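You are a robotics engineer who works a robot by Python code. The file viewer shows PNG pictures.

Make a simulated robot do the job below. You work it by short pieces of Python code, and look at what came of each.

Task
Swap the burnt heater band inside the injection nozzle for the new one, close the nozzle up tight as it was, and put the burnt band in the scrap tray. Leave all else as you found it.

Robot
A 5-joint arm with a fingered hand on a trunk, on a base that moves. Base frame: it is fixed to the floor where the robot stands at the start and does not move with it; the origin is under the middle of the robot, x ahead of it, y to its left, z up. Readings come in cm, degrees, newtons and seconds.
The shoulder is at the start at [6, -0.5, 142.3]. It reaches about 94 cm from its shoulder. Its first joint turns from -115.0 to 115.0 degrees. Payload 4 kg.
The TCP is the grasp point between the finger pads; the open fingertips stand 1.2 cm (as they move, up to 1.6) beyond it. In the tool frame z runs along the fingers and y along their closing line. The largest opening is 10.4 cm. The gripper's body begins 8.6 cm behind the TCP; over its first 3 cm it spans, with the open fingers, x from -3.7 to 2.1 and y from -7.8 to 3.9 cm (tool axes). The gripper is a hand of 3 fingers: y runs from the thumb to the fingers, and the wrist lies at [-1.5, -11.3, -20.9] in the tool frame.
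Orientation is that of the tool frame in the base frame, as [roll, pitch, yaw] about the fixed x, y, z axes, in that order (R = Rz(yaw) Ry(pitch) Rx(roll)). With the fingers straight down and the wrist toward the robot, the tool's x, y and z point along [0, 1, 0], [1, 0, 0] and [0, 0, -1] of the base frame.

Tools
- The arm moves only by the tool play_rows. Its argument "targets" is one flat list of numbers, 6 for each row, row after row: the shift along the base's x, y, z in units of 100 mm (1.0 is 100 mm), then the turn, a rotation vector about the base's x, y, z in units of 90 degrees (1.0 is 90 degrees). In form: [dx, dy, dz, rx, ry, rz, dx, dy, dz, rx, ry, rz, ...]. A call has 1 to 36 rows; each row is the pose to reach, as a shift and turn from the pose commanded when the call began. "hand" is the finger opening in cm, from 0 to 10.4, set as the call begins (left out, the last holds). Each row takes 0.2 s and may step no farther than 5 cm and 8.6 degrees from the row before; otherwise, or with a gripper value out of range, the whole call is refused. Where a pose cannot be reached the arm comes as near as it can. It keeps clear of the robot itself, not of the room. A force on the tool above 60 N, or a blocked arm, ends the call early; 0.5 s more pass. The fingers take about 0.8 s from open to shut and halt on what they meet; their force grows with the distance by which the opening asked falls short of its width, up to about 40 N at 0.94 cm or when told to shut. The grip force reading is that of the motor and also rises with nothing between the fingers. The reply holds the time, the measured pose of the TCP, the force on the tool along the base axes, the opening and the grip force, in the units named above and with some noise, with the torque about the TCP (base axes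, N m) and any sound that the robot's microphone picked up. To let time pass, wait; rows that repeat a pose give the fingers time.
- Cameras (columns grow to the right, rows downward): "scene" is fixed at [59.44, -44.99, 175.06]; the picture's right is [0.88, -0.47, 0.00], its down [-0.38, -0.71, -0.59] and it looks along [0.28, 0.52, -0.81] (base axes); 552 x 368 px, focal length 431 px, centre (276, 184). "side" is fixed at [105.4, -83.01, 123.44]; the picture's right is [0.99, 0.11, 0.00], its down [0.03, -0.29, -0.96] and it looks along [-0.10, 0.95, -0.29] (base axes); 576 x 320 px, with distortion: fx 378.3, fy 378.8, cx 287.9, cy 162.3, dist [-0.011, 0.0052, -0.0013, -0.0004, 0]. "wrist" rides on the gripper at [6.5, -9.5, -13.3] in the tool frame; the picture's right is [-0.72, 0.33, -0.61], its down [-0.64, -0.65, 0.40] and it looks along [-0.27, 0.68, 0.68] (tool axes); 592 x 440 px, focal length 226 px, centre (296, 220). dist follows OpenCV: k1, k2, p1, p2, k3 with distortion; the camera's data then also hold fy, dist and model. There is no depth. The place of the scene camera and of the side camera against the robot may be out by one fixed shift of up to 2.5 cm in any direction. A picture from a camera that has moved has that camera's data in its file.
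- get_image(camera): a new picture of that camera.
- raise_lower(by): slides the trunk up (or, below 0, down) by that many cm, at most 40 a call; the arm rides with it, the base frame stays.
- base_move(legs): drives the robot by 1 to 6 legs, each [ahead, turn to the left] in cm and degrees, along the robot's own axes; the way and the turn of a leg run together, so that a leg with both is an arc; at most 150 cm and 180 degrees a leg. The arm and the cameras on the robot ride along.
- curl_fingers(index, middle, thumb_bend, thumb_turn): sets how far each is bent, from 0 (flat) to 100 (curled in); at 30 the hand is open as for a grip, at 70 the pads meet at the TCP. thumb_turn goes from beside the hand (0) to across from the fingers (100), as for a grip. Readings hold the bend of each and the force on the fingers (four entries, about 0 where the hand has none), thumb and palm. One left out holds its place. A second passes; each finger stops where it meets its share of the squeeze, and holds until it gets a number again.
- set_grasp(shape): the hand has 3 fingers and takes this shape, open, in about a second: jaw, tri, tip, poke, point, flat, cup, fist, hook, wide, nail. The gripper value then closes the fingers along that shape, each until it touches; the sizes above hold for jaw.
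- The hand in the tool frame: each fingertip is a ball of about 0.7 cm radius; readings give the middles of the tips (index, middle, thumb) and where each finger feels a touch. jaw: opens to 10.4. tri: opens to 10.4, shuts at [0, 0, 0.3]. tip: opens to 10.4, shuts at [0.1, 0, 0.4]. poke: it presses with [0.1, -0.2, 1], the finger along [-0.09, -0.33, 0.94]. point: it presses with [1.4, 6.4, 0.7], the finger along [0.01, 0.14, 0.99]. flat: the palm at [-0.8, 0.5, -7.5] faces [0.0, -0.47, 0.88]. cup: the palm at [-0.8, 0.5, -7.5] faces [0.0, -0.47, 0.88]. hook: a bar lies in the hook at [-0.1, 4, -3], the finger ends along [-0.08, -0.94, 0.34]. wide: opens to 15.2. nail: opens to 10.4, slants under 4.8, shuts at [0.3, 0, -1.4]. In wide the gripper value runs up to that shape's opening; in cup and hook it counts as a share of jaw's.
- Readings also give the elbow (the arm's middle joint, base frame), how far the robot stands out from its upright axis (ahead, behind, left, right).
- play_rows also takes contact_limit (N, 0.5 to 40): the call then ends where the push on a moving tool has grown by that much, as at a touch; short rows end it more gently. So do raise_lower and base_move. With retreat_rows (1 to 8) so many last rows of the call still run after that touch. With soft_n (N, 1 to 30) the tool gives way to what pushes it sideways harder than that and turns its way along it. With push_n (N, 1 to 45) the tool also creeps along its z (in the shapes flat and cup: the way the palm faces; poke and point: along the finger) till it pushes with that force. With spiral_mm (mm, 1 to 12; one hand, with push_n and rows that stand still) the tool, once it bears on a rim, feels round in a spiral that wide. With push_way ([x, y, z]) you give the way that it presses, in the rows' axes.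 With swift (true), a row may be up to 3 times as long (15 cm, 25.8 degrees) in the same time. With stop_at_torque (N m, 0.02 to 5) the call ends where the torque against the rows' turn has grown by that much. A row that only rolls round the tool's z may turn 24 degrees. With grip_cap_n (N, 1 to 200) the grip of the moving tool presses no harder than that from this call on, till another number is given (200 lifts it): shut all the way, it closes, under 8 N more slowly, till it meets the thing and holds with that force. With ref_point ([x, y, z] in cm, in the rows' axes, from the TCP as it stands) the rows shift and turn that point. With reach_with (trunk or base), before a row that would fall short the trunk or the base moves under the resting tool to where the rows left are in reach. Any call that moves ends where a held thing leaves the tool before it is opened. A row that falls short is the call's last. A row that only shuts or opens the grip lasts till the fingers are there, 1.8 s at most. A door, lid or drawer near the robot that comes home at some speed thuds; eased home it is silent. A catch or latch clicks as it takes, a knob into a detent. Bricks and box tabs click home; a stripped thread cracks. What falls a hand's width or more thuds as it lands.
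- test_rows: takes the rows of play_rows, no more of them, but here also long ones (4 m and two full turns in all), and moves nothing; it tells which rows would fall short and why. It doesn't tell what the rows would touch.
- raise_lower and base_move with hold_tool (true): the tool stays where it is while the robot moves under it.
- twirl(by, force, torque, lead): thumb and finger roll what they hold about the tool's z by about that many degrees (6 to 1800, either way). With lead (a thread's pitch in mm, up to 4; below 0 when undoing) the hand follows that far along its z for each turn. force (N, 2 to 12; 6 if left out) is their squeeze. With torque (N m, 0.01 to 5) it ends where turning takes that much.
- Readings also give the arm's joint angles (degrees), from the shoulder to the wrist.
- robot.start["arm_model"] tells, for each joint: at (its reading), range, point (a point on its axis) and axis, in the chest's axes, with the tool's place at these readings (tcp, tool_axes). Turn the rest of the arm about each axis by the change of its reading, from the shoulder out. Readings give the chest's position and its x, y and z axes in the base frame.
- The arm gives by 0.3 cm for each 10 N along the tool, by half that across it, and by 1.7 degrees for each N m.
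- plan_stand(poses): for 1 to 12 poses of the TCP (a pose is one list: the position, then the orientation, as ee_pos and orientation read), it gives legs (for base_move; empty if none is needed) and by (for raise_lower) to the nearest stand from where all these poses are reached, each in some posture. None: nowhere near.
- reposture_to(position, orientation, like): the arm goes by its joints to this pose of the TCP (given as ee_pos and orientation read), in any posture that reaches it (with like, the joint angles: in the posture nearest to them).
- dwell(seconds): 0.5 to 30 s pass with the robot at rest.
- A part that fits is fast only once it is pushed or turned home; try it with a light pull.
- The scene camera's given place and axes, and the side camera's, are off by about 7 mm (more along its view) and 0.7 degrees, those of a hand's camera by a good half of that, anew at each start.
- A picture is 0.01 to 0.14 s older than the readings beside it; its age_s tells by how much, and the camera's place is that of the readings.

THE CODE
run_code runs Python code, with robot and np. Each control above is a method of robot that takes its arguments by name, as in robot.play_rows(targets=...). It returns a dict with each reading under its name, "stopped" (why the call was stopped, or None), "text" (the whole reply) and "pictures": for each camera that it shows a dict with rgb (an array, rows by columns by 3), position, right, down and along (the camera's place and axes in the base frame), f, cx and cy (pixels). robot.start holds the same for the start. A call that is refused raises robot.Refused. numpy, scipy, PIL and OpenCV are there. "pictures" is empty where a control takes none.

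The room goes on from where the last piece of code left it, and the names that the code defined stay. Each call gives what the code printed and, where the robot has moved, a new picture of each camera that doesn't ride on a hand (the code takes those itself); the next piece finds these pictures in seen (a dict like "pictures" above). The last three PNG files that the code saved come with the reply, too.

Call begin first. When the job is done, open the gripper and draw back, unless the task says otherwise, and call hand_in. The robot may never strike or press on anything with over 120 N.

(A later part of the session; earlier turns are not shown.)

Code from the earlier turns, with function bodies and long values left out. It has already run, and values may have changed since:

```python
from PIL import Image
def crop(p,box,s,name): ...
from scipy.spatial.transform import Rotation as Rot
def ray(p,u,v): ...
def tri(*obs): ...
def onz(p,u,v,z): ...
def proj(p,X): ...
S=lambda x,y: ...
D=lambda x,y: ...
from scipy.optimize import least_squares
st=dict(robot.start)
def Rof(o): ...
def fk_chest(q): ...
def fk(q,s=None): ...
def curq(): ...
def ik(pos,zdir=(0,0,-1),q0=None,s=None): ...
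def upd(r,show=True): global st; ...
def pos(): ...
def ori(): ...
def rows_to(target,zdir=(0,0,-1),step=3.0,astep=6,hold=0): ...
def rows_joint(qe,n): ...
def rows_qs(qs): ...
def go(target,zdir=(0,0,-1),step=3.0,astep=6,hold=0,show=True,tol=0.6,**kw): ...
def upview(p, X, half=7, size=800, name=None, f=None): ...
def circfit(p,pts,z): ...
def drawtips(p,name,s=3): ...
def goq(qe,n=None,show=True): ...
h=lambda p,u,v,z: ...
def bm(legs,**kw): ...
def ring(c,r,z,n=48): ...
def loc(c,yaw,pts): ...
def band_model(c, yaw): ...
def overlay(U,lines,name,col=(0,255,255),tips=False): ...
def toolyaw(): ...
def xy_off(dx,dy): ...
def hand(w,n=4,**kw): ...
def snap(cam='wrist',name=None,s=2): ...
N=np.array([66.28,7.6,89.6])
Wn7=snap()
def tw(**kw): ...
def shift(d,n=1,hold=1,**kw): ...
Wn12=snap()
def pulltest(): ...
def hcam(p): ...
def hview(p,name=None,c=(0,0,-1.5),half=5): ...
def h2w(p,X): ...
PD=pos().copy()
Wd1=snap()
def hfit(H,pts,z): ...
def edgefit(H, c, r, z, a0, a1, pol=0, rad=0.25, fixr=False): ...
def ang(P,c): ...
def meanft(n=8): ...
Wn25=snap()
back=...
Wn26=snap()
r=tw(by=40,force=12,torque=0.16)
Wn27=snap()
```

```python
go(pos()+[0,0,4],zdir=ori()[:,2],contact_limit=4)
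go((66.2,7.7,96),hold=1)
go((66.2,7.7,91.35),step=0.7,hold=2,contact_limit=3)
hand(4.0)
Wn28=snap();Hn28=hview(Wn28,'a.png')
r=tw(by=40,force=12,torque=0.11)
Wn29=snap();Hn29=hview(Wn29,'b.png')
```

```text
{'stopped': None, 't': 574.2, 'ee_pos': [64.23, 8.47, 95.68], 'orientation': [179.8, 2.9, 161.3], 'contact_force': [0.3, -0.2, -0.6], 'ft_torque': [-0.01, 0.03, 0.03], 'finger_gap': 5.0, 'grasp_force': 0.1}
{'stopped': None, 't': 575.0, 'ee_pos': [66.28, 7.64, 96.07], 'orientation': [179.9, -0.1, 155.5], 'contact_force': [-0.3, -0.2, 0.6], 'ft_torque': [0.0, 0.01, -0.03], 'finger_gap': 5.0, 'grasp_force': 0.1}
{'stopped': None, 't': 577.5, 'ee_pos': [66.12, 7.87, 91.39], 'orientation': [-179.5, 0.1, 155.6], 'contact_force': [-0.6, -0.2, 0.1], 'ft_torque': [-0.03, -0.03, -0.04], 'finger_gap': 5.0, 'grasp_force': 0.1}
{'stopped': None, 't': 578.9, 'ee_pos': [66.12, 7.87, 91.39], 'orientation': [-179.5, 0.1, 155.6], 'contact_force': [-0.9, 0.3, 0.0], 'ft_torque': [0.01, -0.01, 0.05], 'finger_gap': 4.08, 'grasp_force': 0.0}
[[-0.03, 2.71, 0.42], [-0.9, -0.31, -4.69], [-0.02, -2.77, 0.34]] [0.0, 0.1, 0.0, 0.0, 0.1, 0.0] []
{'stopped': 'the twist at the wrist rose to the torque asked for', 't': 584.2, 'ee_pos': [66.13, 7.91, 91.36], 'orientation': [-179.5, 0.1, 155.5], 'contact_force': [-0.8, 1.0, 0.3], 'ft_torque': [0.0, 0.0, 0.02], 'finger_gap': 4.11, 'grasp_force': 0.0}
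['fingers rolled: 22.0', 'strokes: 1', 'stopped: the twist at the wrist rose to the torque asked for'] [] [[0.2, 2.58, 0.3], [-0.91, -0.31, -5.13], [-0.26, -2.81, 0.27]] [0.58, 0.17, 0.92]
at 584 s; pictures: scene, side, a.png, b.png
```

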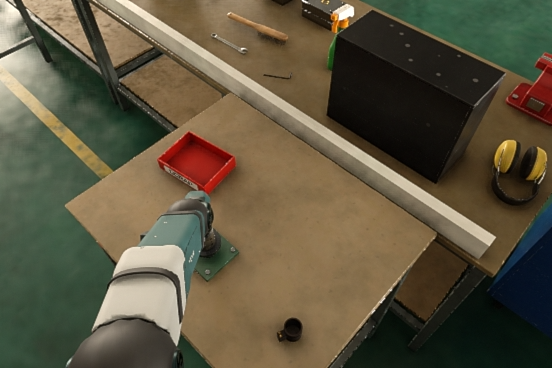

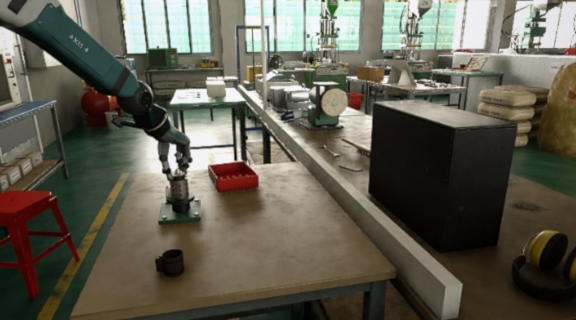

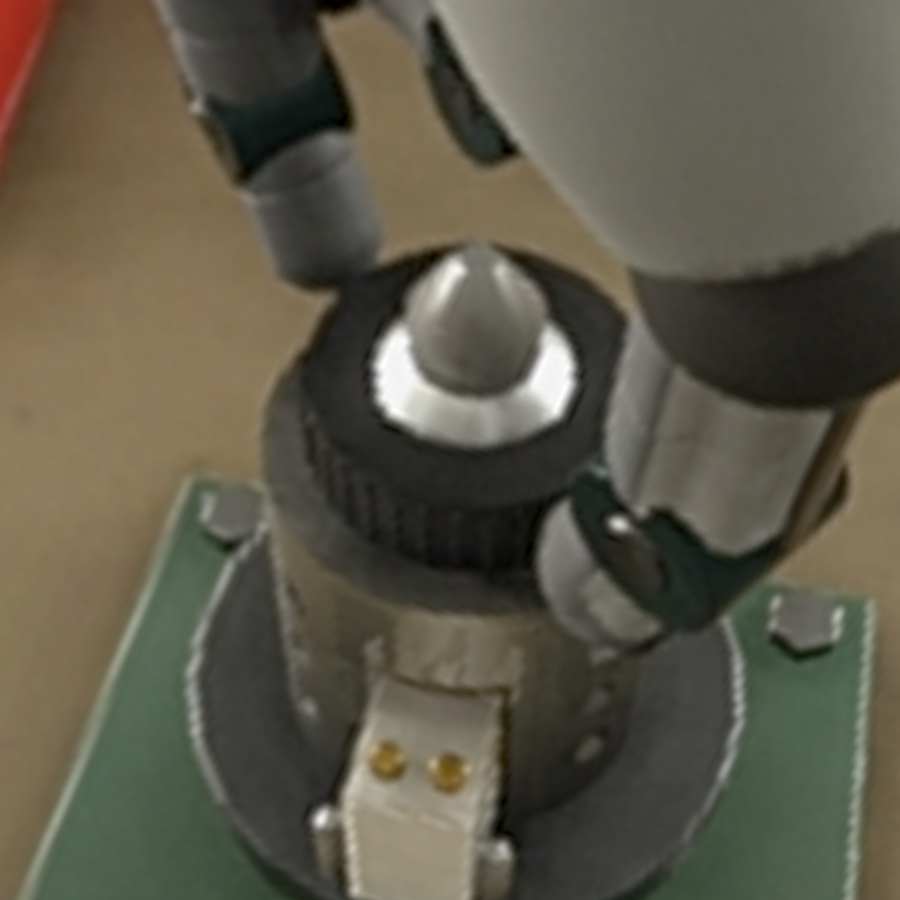

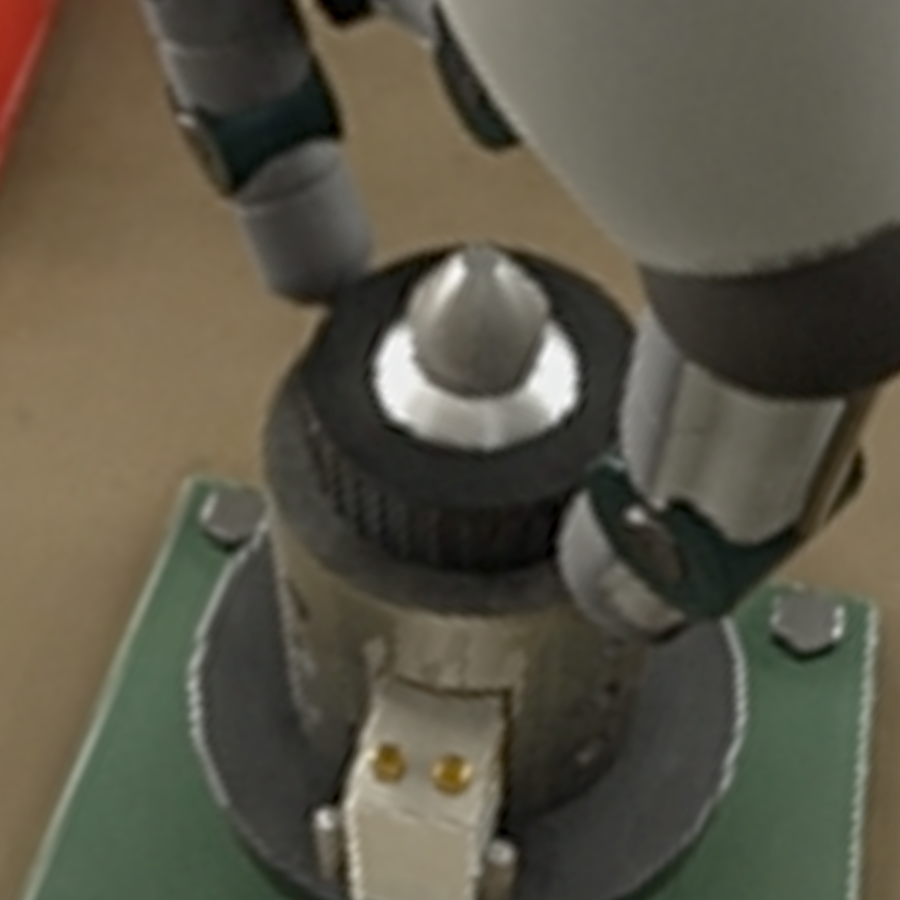

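```python
hand(4.3);shift([0.07,-0.14,0],hold=2)
hand(0,n=8,grip_cap_n=16)
def twist_rows(deltas):
    q=curq();p0,R0=fk(q);y0=R0[:,1];piv=p0+R0[:,2]*0.35;out=[]
    for dl in deltas:
        yt=Rot.from_euler('z',dl,degrees=True).apply(y0)
        def f(x):
            p,R=fk(x);return np.r_[p+R[:,2]*0.35-piv,30*(R[:,1]-yt)]
        q=least_squares(f,q).x;p,R=fk(q)
        out+=list((p-p0)/10)+list(Rot.from_matrix(R@R0.T).as_rotvec()/(np.pi/2))
    return [float(x) for x in out]
print(meanft(4))
Wt0=snap();hview(Wt0,'a.png')
tws=0
for i in range(6):
    r=upd(robot.play_rows(targets=twist_rows([-1,-2,-2])),False);tws+=2
    F,T=meanft(4);print(tws,st['ee_pos'],st['orientation'],F,T,st['fingertips'],r['stopped'],[l for l in r['text'].split('\n') if 'reach' in l or 'sound' in l])
    if T[2]>0.16 or np.linalg.norm(F)>6 or r['stopped']:break
Wt1=snap();hview(Wt1,'b.png')
```

```text
{'stopped': None, 't': 585.1, 'ee_pos': [66.09, 7.92, 91.35], 'orientation': [-179.5, 0.1, 155.6], 'contact_force': [-0.2, -0.3, 0.0], 'ft_torque': [0.01, 0.0, 0.02], 'finger_gap': 4.38, 'grasp_force': 0.1}
[[0.01, 2.82, 0.46], [-0.91, -0.38, -4.72], [-0.02, -2.96, 0.31]] [0.0, 0.0, 0.0, 0.0, 0.1, 0.1] []
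{'stopped': None, 't': 585.8, 'ee_pos': [66.27, 7.7, 91.32], 'orientation': [-179.5, 0.2, 155.5], 'contact_force': [0.9, -0.3, -0.2], 'ft_torque': [-0.01, 0.0, 0.0], 'finger_gap': 4.38, 'grasp_force': 0.0}
{'stopped': None, 't': 588.3, 'ee_pos': [66.24, 7.72, 91.36], 'orientation': [-179.5, 0.1, 155.5], 'contact_force': [-2.0, 2.4, 0.4], 'ft_torque': [0.0, 0.03, 0.01], 'finger_gap': 2.99, 'grasp_force': 11.2}
[[0.08, 2.22, 0.37], [-0.94, -0.16, -5.89], [-0.01, -2.3, 0.29]] [10.4, 0.0, 0.1, 0.0, 9.8, 0.1] ['touch: [[0.02, 1.76, 0.38], -, [-0.04, -1.82, 0.35]]']
(array([-1.18,  0.99,  0.26]), array([-0.005,  0.015,  0.02 ]))
2 [66.27, 7.67, 91.36] [-179.6, -1.2, 153.6] [-2.2   1.3   0.24] [0.028 0.002 0.042] [[-0.06, 2.21, 0.39], [-0.94, -0.16, -5.89], [0.05, -2.35, 0.2]] None []
4 [66.27, 7.67, 91.36] [-179.8, -2.7, 151.6] [-1.01  0.74  0.28] [ 0.005 -0.015  0.055] [[-0.06, 2.21, 0.39], [-0.94, -0.16, -5.89], [-0.12, -2.34, 0.22]] None []
6 [66.25, 7.68, 91.35] [-179.9, -4.2, 149.7] [-1.3   1.17  0.46] [ 0.012 -0.008  0.088] [[-0.06, 2.21, 0.39], [-0.94, -0.16, -5.89], [-0.16, -2.33, 0.21]] None []
8 [66.3, 7.66, 91.39] [-179.8, -5.5, 147.6] [-1.25  0.25  0.75] [-0.015  0.015  0.138] [[-0.07, 2.19, 0.43], [-0.94, -0.16, -5.89], [-0.03, -2.18, 0.27]] None []
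10 [66.29, 7.61, 91.27] [-179.6, -6.8, 145.9] [-0.41 -0.08  2.58] [ 0.    -0.018  0.153] [[0.05, 2.23, 0.39], [-0.94, -0.16, -5.89], [-0.14, -2.17, 0.31]] None []
12 [66.29, 7.61, 91.29] [-179.8, -8.5, 143.7] [ 0.04 -0.11  0.7 ] [-0.002  0.     0.205] [[0.12, 2.27, 0.39], [-0.94, -0.16, -5.89], [-0.03, -2.23, 0.32]] None []
at 608 s; pictures: scene, side, a.png, b.png
```

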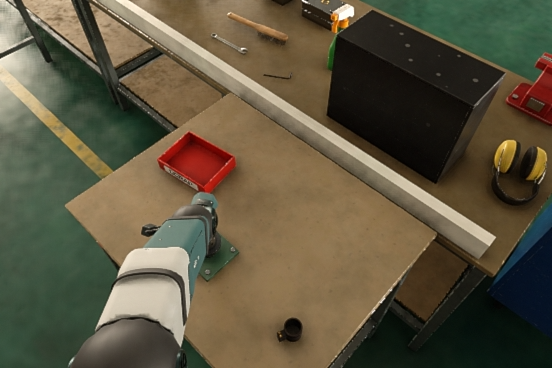

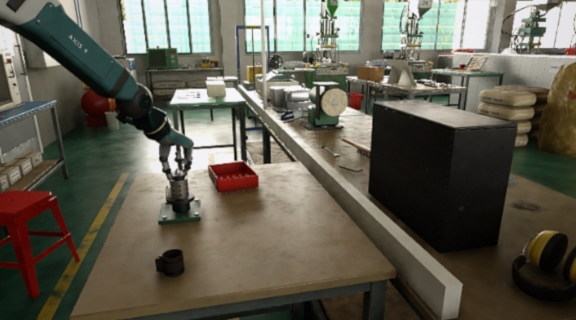

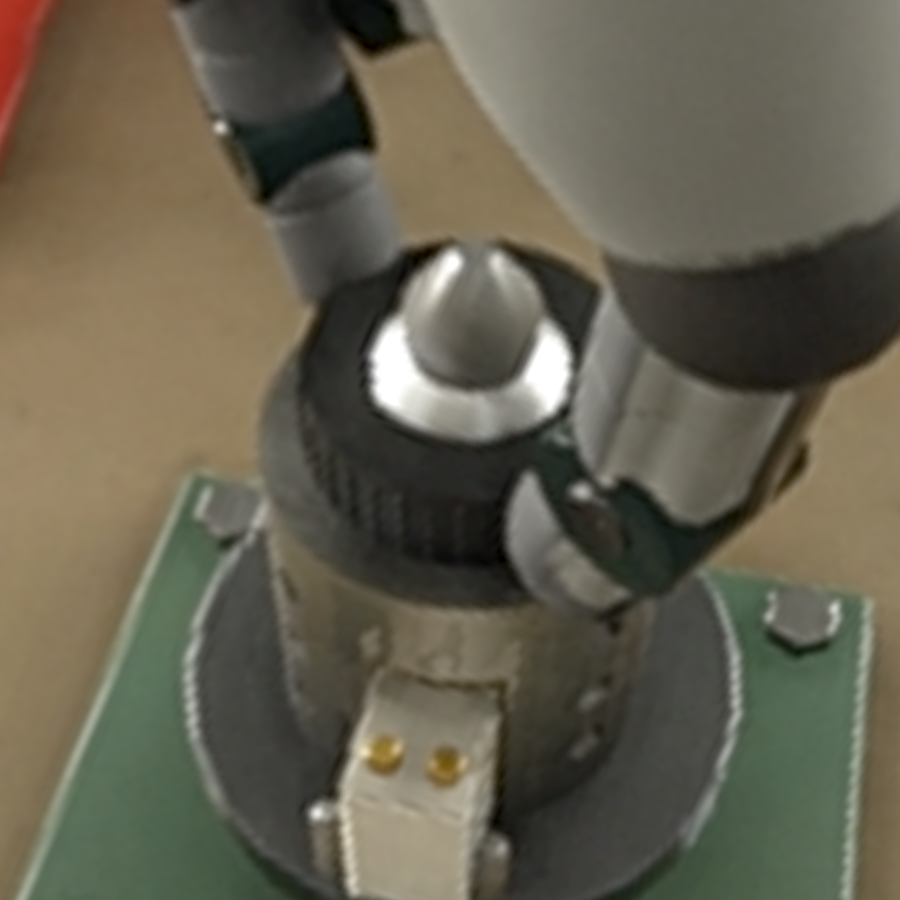

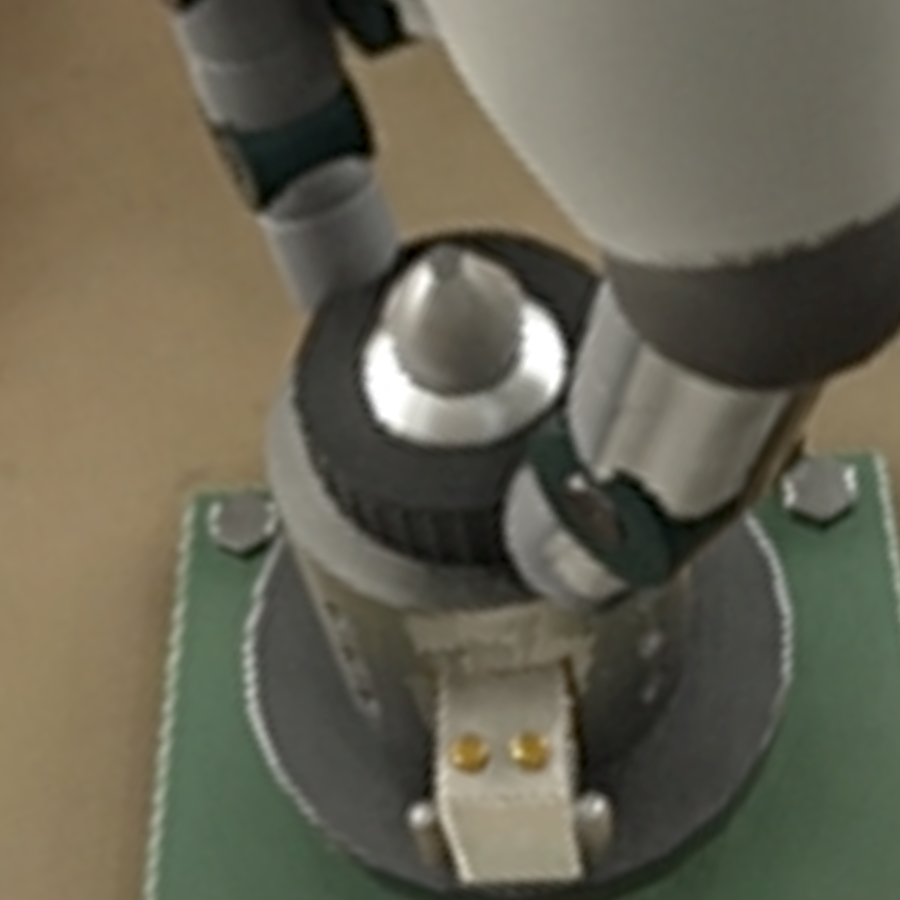

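```python
hand(4.2);hand(5.5)
go(pos()+[0,0,6],zdir=ori()[:,2],step=1.5,contact_limit=4)
go((66.2,7.7,99))
Wf=snap();upview(Wf,N,6,900,'a.png')
r=upd(robot.set_grasp(shape='jaw'));hand(6.5)
CD=h2w(Wd1,(*edgefit(hview(Wd1,c=(0,0,0),half=5),(-0.15,-0.26),1.6,0.45,0,360)[0],0.45));print(CD)
go((*CD[:2],97));t=CD[:2]+xy_off(0.25,0.15)
go((*t,87));go((*t,83.65),step=0.7,hold=2,contact_limit=4)
Wd2=snap();hview(Wd2,'b.png')
```

```text
{'stopped': None, 't': 610.0, 'ee_pos': [66.32, 7.62, 91.23], 'orientation': [-179.7, -8.5, 143.6], 'contact_force': [0.2, 0.1, 0.2], 'ft_torque': [0.02, 0.02, 0.01], 'finger_gap': 4.25, 'grasp_force': 0.0}
[[0.0, 2.79, 0.35], [-0.83, -0.33, -4.81], [-0.01, -2.87, 0.28]] [0.0, 0.1, 0.0, 0.0, 0.0, 0.0] []
{'stopped': None, 't': 611.4, 'ee_pos': [66.32, 7.62, 91.23], 'orientation': [-179.7, -8.5, 143.6], 'contact_force': [-0.3, -0.4, -0.4], 'ft_torque': [0.0, 0.05, 0.0], 'finger_gap': 5.3, 'grasp_force': 0.1}
[[-0.01, 3.47, 0.4], [-0.83, -0.33, -4.81], [-0.06, -3.5, 0.31]] [0.0, 0.0, 0.1, 0.1, 0.0, 0.0] []
{'stopped': None, 't': 614.2, 'ee_pos': [66.36, 7.65, 97.38], 'orientation': [-179.7, -8.5, 143.6], 'contact_force': [0.4, -0.1, -0.6], 'ft_torque': [0.0, -0.02, -0.01], 'finger_gap': 5.28, 'grasp_force': 0.0}
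{'stopped': None, 't': 615.2, 'ee_pos': [66.08, 7.71, 98.89], 'orientation': [179.7, 0.0, 155.4], 'contact_force': [-0.5, 0.1, -0.9], 'ft_torque': [-0.02, 0.02, 0.03], 'finger_gap': 5.28, 'grasp_force': 0.1}
{'stopped': None, 't': 616.1, 'ee_pos': [66.07, 7.72, 98.85], 'orientation': [179.8, -0.1, 155.3], 'contact_force': [0.3, -0.2, -0.3], 'ft_torque': [0.0, -0.01, -0.01], 'finger_gap': 10.09, 'grasp_force': 0.0}
{'stopped': None, 't': 617.9, 'ee_pos': [66.07, 7.72, 98.86], 'orientation': [179.8, -0.1, 155.3], 'contact_force': [-0.4, -0.1, 0.2], 'ft_torque': [0.02, 0.02, 0.01], 'finger_gap': 6.57, 'grasp_force': 0.1}
[[0.58, 4.02, 0.38], [-1.15, 3.96, 0.38], [0.01, -4.01, 0.26]] [0.0, 0.1, 0.0, 0.0, 0.1, 0.1] []
[ 75.10260932 -19.16301859  84.10093017]
{'stopped': None, 't': 621.0, 'ee_pos': [75.33, -19.15, 96.98], 'orientation': [-179.9, 0.2, 135.5], 'contact_force': [-0.5, -0.5, -0.9], 'ft_torque': [-0.02, 0.03, 0.02], 'finger_gap': 6.58, 'grasp_force': 0.0}
{'stopped': None, 't': 622.9, 'ee_pos': [74.95, -18.63, 86.97], 'orientation': [-179.9, -0.1, 135.5], 'contact_force': [0.5, 0.0, 0.0], 'ft_torque': [0.01, 0.0, 0.02], 'finger_gap': 6.58, 'grasp_force': 0.1}
{'stopped': None, 't': 624.8, 'ee_pos': [75.03, -19.1, 83.75], 'orientation': [-180.0, 0.1, 135.4], 'contact_force': [-0.7, 0.3, 0.6], 'ft_torque': [0.02, 0.01, -0.01], 'finger_gap': 6.58, 'grasp_force': 0.1}
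at 625 s; pictures: scene, side, a.png, b.png
```

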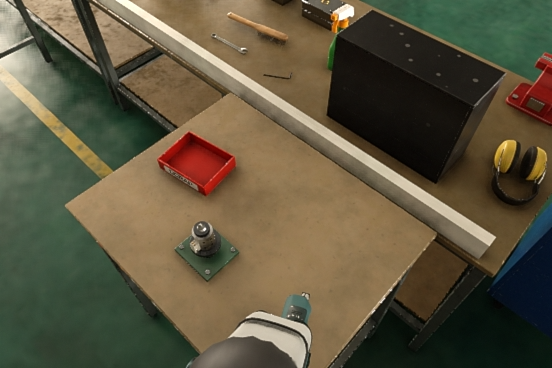

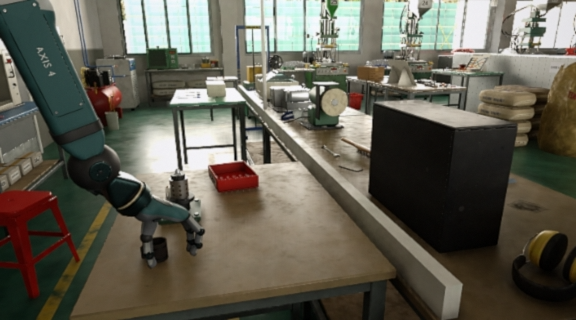

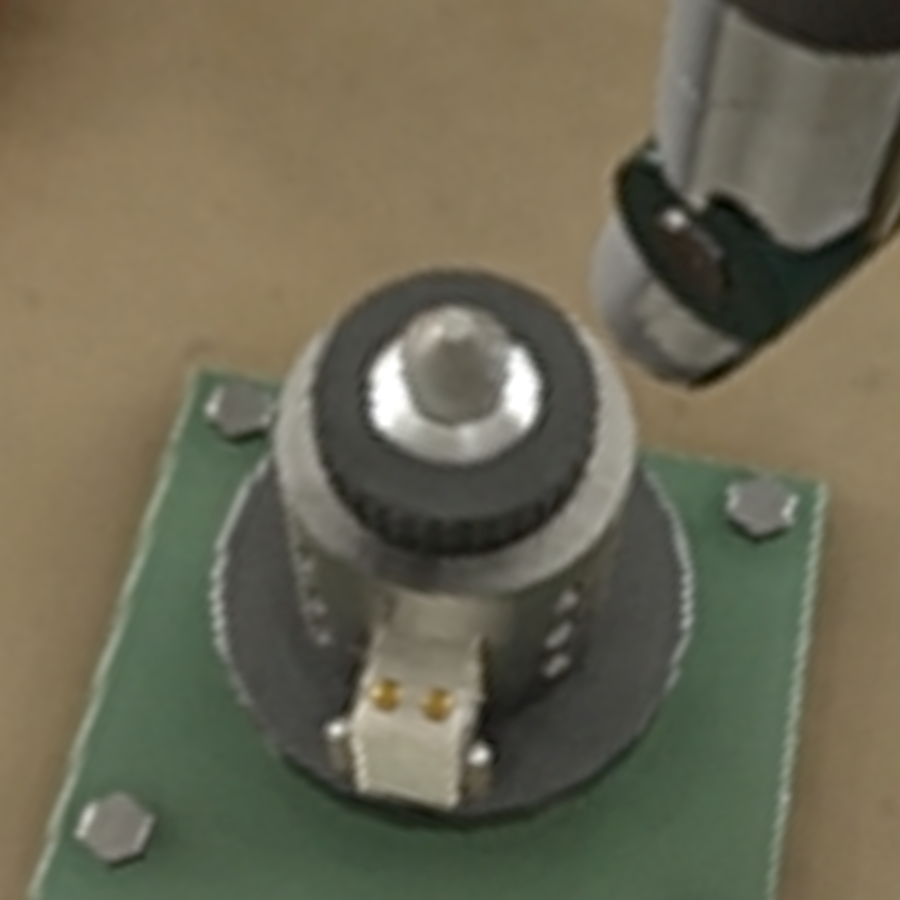

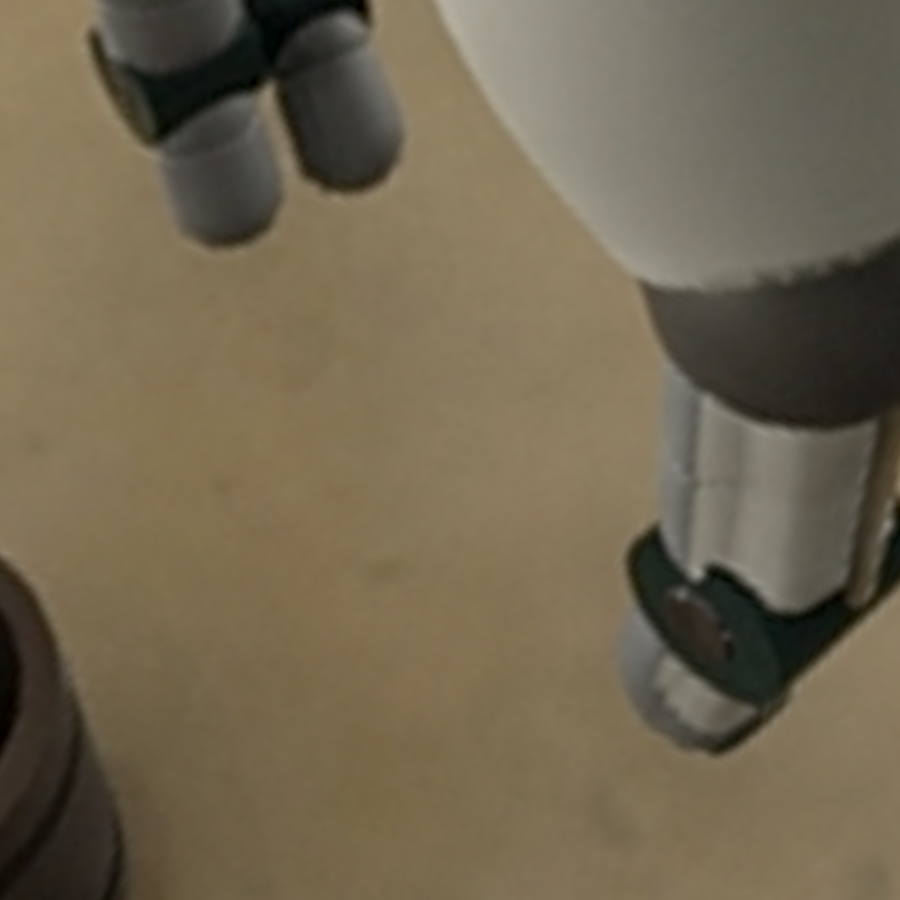

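```python
Image.fromarray(Wd2['rgb']).resize((1184,880),Image.LANCZOS).save('a.png')
crop(seen['side'],(120,170,230,290),8,'b.png')
print(st['finger forces'],st['fingertips'],t,CD,Wd1['tcp'],PD)
print(r['text'])
```

```text
[0.0, 0.0, 0.0, 0.1, 0.0, 0.0] [[0.58, 4.02, 0.38], [-1.15, 3.96, 0.38], [0.01, -4.01, 0.26]] [ 75.02943481 -18.88080326] [ 75.10260932 -19.16301859  84.10093017] [ 75.01101374 -18.84969383  83.65219211] [ 75.02 -18.85  83.64]
t: 616.1
ee_pos: [66.07, 7.72, 98.85]
orientation: [179.8, -0.1, 155.3]
contact_force: [0.3, -0.2, -0.3]
ft_torque: [0.0, -0.01, -0.01]
finger_gap: 10.09
grasp_force: 0.0
shape: jaw
bend: [31.0, 34.0, 33.0, 98.0]
finger forces: [0.1, 0.0, 0.0, 0.0, 0.1, 0.1]
fingertips: [[0.62, 5.72, 0.3], [-1.1, 5.34, 0.36], [0.02, -5.93, 0.22]]
joint angles: [54.6, 60.1, 0.0, 67.1, 0.0, 15.6, 0.2]
elbow: [50.25, -31.2, 138.12]
trunk travel left (down, up): [-75.9, 23.1]
robot x, y, heading: [40.2, -64.95, 120.3]
stands out: [54.5, 28.6, 32.6, 66.0]
chest position: [40.31, -64.75, 124.6]
chest axes: [[-0.5018, 0.865, 0.0], [-0.865, -0.5018, 0.0001], [0.0001, 0.0001, 1.0]]
at 625 s; pictures: a.png, b.png
```

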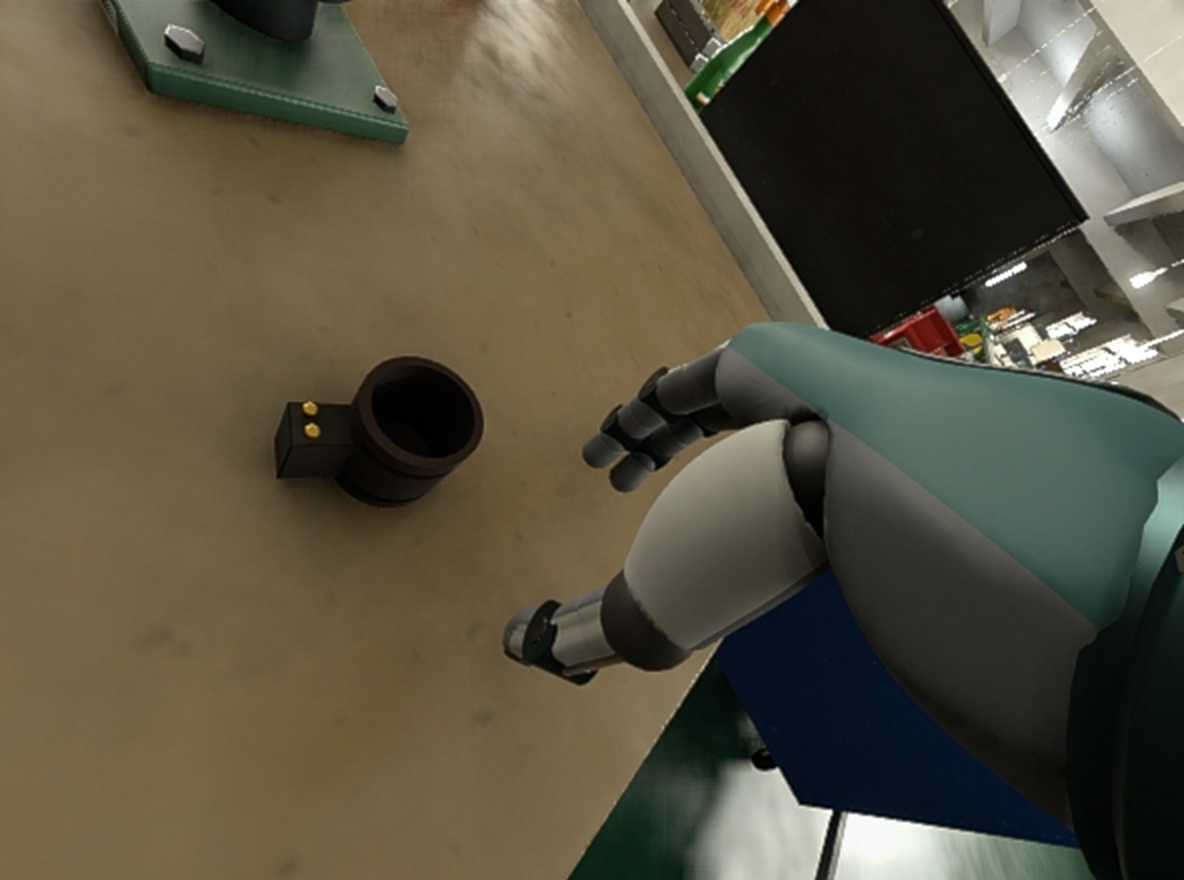

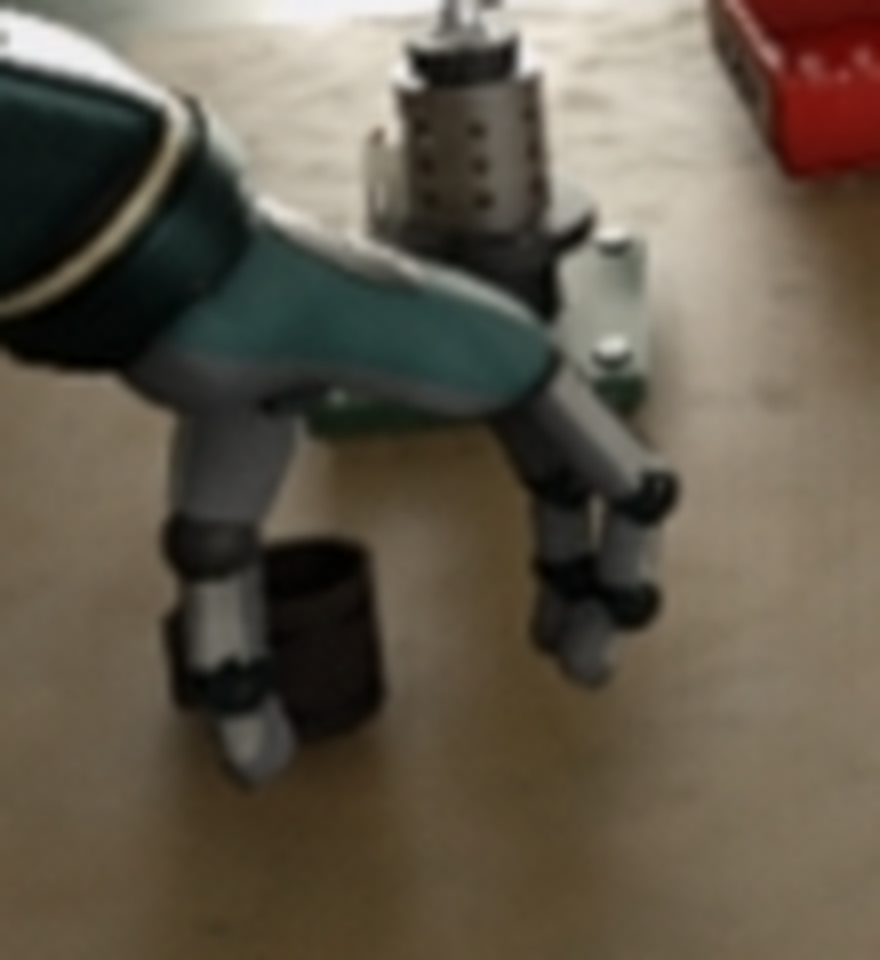

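```python
cc,e=circfit(Wd2,[(370/2,410/2),(415/2,363/2),(475/2,420/2),(430/2,458/2)],84.1);print(cc,e)
g=np.mean([onz(Wd2,310/2,408/2,83.1),onz(Wd2,312/2,430/2,83.1)],0);print(g,np.degrees(np.arctan2(g[1]-cc[1],g[0]-cc[0])))
shift([0,0,7],n=5)
go((*cc[:2],90.5),hold=2)
Wd3=snap();Ud3=upview(Wd3,(*cc[:2],83),6,900);overlay(Ud3,band_model((*cc[:2],80.1),np.degrees(np.arctan2(g[1]-cc[1],g[0]-cc[0]))),'a.png',tips=True);print(toolyaw())
```

```text
[ 69.94 -14.54   1.67] 0.01
[ 66.97 -14.5   83.1 ] 179.22838632126403
{'stopped': None, 't': 626.4, 'ee_pos': [74.94, -19.02, 90.85], 'orientation': [-180.0, 0.0, 135.4], 'contact_force': [0.0, 0.1, -0.3], 'ft_torque': [-0.01, 0.02, 0.02], 'finger_gap': 6.58, 'grasp_force': 0.0}
{'stopped': None, 't': 627.7, 'ee_pos': [69.91, -14.61, 90.4], 'orientation': [-179.8, 0.2, 142.6], 'contact_force': [0.8, -0.2, -0.2], 'ft_torque': [0.0, -0.01, 0.02], 'finger_gap': 6.58, 'grasp_force': 0.0}
52.599301866881454
at 628 s; pictures: scene, side, a.png
```

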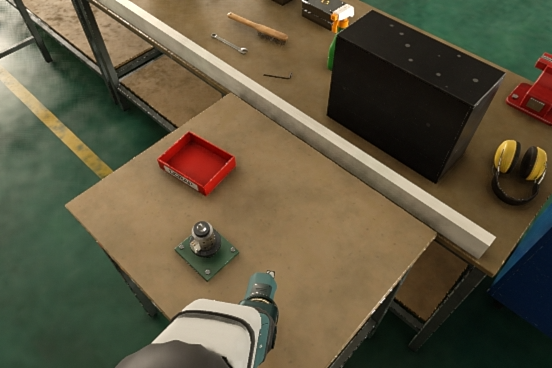

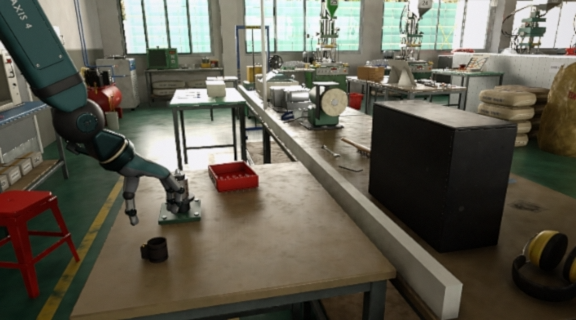

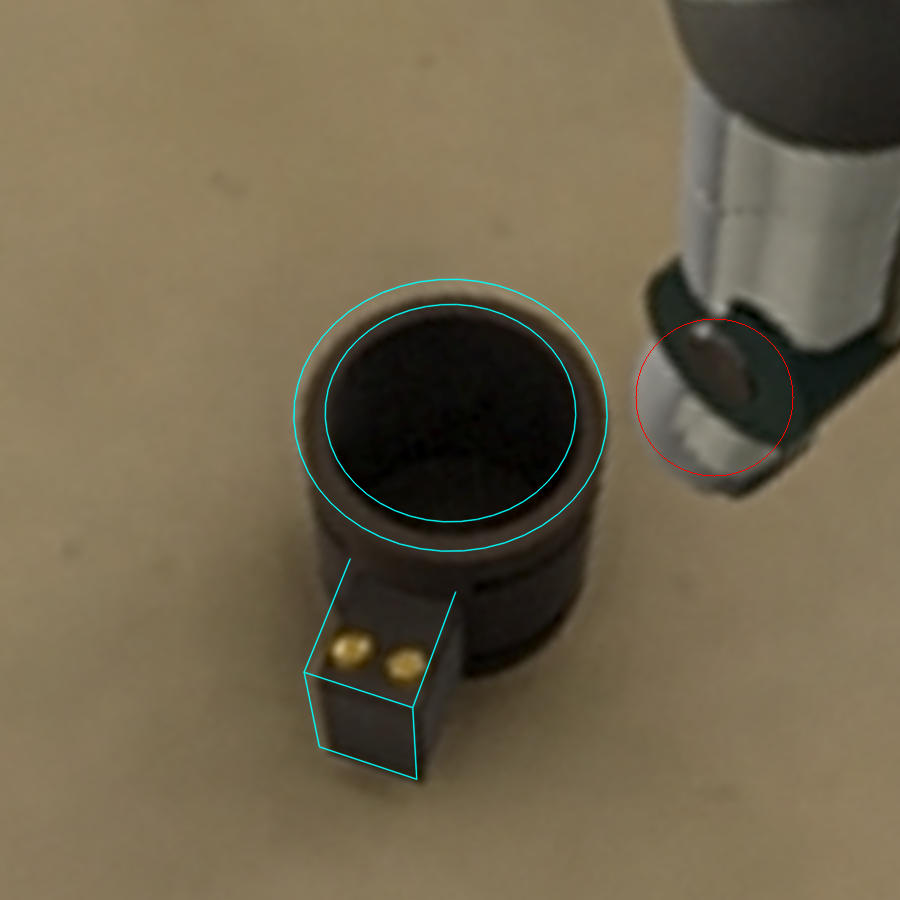

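```python
t=cc[:2]+xy_off(0.3,-0.05)
go((*t,86.5));go((*t,83.65),step=0.7,hold=2,contact_limit=4)
Wd4=snap();hview(Wd4,'a.png');print(edgefit(hview(Wd4,c=(0,0,0),half=5),(-0.1,-0.26),1.6,84.1-Wd4['tcp'][2],0,360))
```

```text
{'stopped': None, 't': 628.4, 'ee_pos': [69.76, -14.4, 86.44], 'orientation': [179.7, 0.0, 142.6], 'contact_force': [0.3, 1.1, 0.9], 'ft_torque': [0.01, 0.0, 0.01], 'finger_gap': 6.58, 'grasp_force': 0.1}
{'stopped': None, 't': 630.1, 'ee_pos': [69.74, -14.43, 83.65], 'orientation': [179.9, 0.2, 143.0], 'contact_force': [-0.2, -0.2, 0.0], 'ft_torque': [-0.01, 0.03, 0.02], 'finger_gap': 6.58, 'grasp_force': 0.0}
(array([ 0.009, -0.281]), np.float64(1.746))
at 630 s; pictures: scene, side, a.png
```

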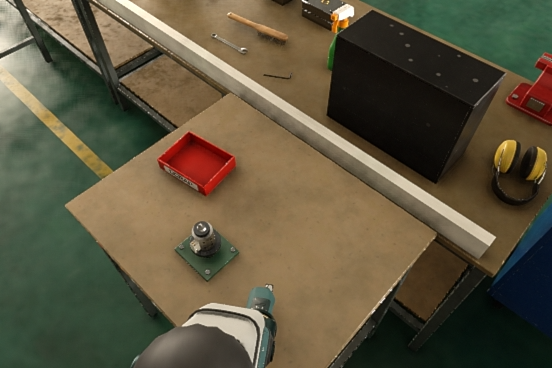

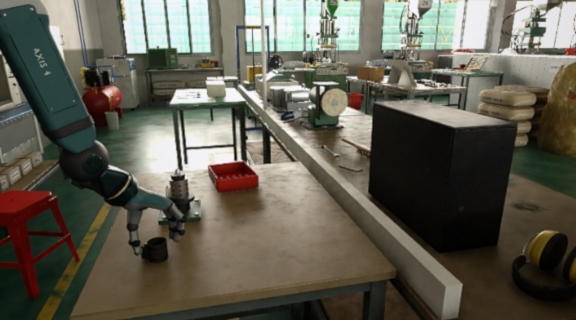

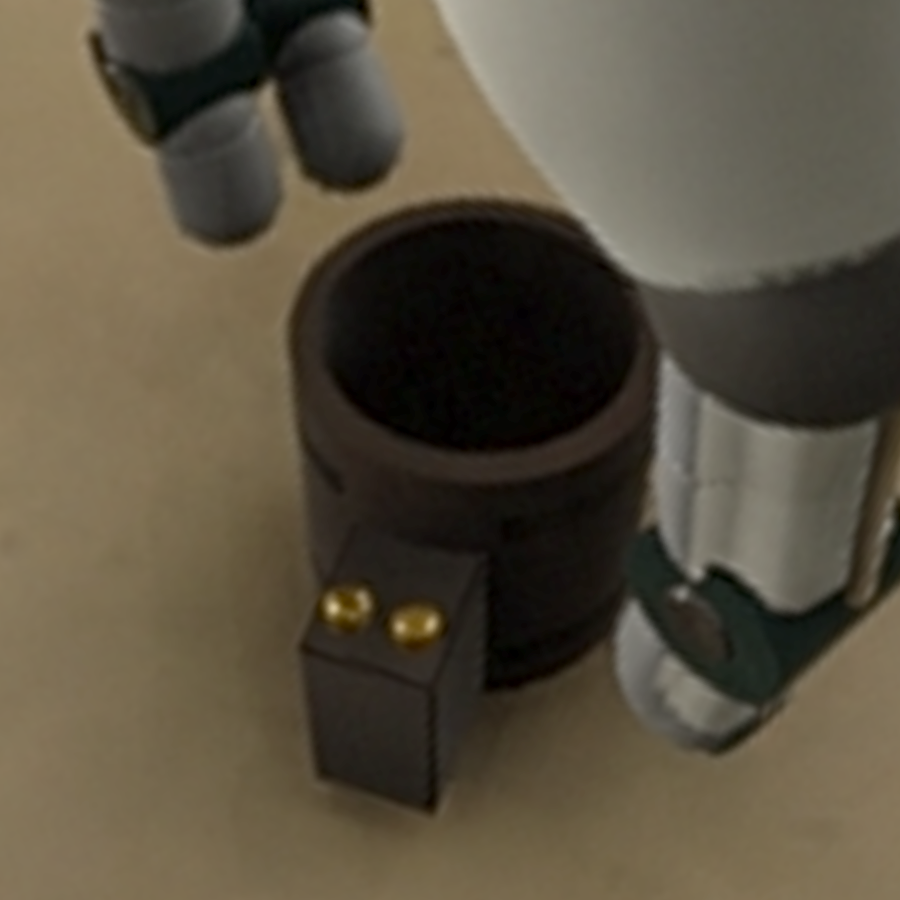

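```python
hand(4.6);hand(0,n=8,grip_cap_n=6);hand(0,n=6,grip_cap_n=12)
shift([0,0,3],n=4,hold=3);print(st.get('mean force'))
assert st['grasp_force']>8 and 2.7<st['finger_gap']<3.6
go((70,-14,104))
def drive_to(x,y):
    bx,by,hd=st['robot x, y, heading'];d=np.array([x-bx,y-by]);h=np.degrees(np.arctan2(d[1],d[0]))
    return bm([[0,float((h-hd+180)%360-180)],[float(np.linalg.norm(d)),0]])
drive_to(17,-47);drive_to(2,1)
bm([[0,-60]])
print(st['finger_gap'],st['grasp_force'])
go((62,24,102))
Wt2=snap('wrist','a.png')
```

```text
{'stopped': None, 't': 631.7, 'ee_pos': [69.75, -14.43, 83.66], 'orientation': [179.9, 0.2, 143.0], 'contact_force': [-0.5, -0.6, -0.4], 'ft_torque': [0.02, -0.03, 0.02], 'finger_gap': 4.46, 'grasp_force': 0.0}
[[0.53, 3.06, 0.43], [-1.1, 3.05, 0.38], [0.0, -3.16, 0.26]] [0.0, 0.0, 0.0, 0.1, 0.0, 0.0] []
{'stopped': None, 't': 634.1, 'ee_pos': [69.75, -14.42, 83.65], 'orientation': [179.8, 0.2, 143.0], 'contact_force': [0.2, -0.1, 0.1], 'ft_torque': [0.01, -0.01, -0.01], 'finger_gap': 3.14, 'grasp_force': 5.8}
[[0.61, 2.23, 0.44], [-1.15, 2.28, 0.42], [0.02, -2.46, 0.25]] [3.2, 3.2, 0.0, 0.1, 6.6, 0.0] ['touch: [[0.41, 1.86, 0.39], [-0.96, 1.76, 0.45], [0.01, -1.9, 0.35]]']
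{'stopped': None, 't': 635.4, 'ee_pos': [69.76, -14.43, 83.64], 'orientation': [179.9, 0.2, 143.0], 'contact_force': [-0.9, 0.8, 0.2], 'ft_torque': [0.0, 0.03, -0.04], 'finger_gap': 3.17, 'grasp_force': 12.2}
[[0.62, 2.17, 0.41], [-1.15, 2.28, 0.42], [-0.03, -2.41, 0.25]] [7.0, 5.1, 0.0, 0.1, 11.6, 0.0] ['touch: [[0.33, 1.81, 0.28], [-1.05, 1.8, 0.33], [-0.08, -1.86, 0.24]]']
{'stopped': None, 't': 637.0, 'ee_pos': [69.62, -14.37, 86.57], 'orientation': [-179.7, 0.2, 143.1], 'contact_force': [0.1, -0.1, -1.4], 'ft_torque': [-0.01, 0.01, -0.01], 'finger_gap': 3.16, 'grasp_force': 12.2}
[-0.31, -0.07, -0.67]
{'stopped': None, 't': 638.7, 'ee_pos': [69.98, -14.02, 104.15], 'orientation': [179.8, 0.0, 142.6], 'contact_force': [0.0, 1.3, -0.1], 'ft_torque': [0.0, -0.01, 0.01], 'finger_gap': 3.11, 'grasp_force': 11.9}
{'stopped': None, 't': 642.1, 'ee_pos': [26.01, 11.35, 104.22], 'orientation': [179.8, 0.0, 164.5], 'contact_force': [0.4, 0.3, -1.5], 'ft_torque': [0.01, -0.03, -0.03], 'finger_gap': 3.05, 'grasp_force': 11.7}
[17.43, -46.73, 141.9] [17.18, -46.81, 124.6]
{'stopped': None, 't': 647.0, 'ee_pos': [41.91, 43.79, 104.18], 'orientation': [179.7, 0.0, 130.3], 'contact_force': [-0.9, 1.0, -1.1], 'ft_torque': [0.0, 0.0, 0.0], 'finger_gap': 3.04, 'grasp_force': 12.5}
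[2.05, 0.8, 107.6] [2.06, 0.62, 124.45]
{'stopped': None, 't': 650.4, 'ee_pos': [59.22, -12.83, 104.21], 'orientation': [179.8, -0.1, 69.8], 'contact_force': [-0.5, -0.2, -0.9], 'ft_torque': [-0.04, -0.01, -0.03], 'finger_gap': 3.01, 'grasp_force': 12.4}
[2.05, 0.71, 47.1] [2.02, 0.67, 124.61]
3.01 12.4
{'stopped': None, 't': 653.6, 'ee_pos': [62.04, 24.04, 102.07], 'orientation': [180.0, 0.0, 107.2], 'contact_force': [-0.4, 0.1, -0.9], 'ft_torque': [0.0, -0.02, 0.0], 'finger_gap': 2.98, 'grasp_force': 11.9}
at 654 s; pictures: scene, side, a.png
```

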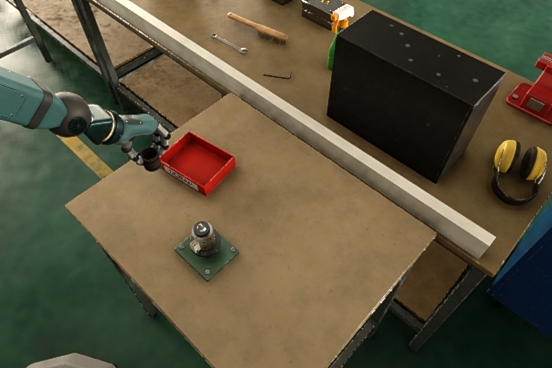

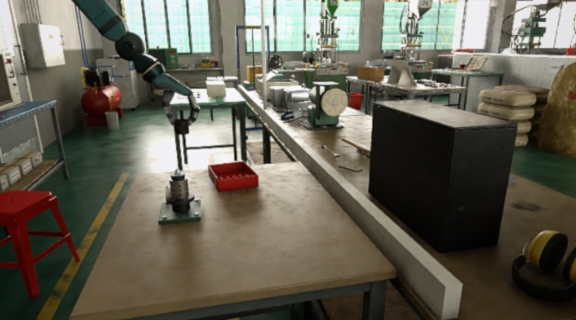

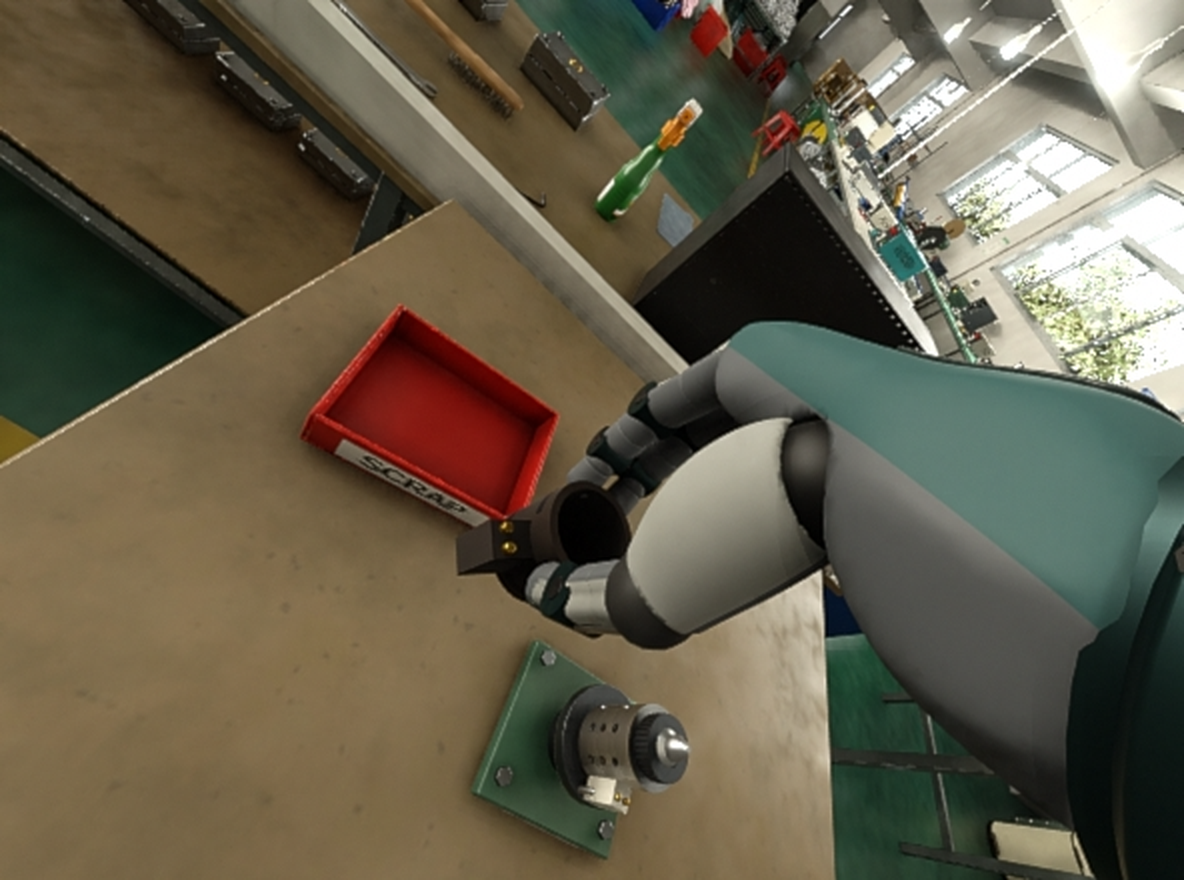

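```python
for z in (84.1,84.6):
    C=np.array([onz(Wt2,u/2,v/2,z) for u,v in [(308,416),(401,306),(559,414),(509,520)]]);print(C,C.mean(0))
print(onz(Wt2,302/2,437/2,80.1))
TC=C.mean(0)[:2]
go((*TC,96));go((*TC,90),hold=2)
Wt3=snap('wrist','a.png')
```

```text
[[64.01 37.96 84.1 ]
 [75.53 43.69 84.1 ]
 [83.09 28.87 84.1 ]
 [71.4  24.16 84.1 ]] [73.5075 33.67   84.1   ]
[[63.81 37.78 84.6 ]
 [75.14 43.43 84.6 ]
 [82.58 28.84 84.6 ]
 [71.08 24.21 84.6 ]] [73.1525 33.565  84.6   ]
[64.4  38.07 80.1 ]
{'stopped': None, 't': 655.5, 'ee_pos': [73.19, 33.58, 95.96], 'orientation': [-179.9, 0.3, 112.1], 'contact_force': [0.0, -0.5, -1.3], 'ft_torque': [-0.01, -0.02, 0.0], 'finger_gap': 2.97, 'grasp_force': 12.1}
{'stopped': None, 't': 656.8, 'ee_pos': [73.13, 33.59, 89.99], 'orientation': [179.8, -0.1, 111.6], 'contact_force': [-0.8, -0.7, -1.7], 'ft_torque': [-0.01, -0.03, -0.03], 'finger_gap': 3.19, 'grasp_force': 12.1}
at 657 s; pictures: scene, side, a.png
```

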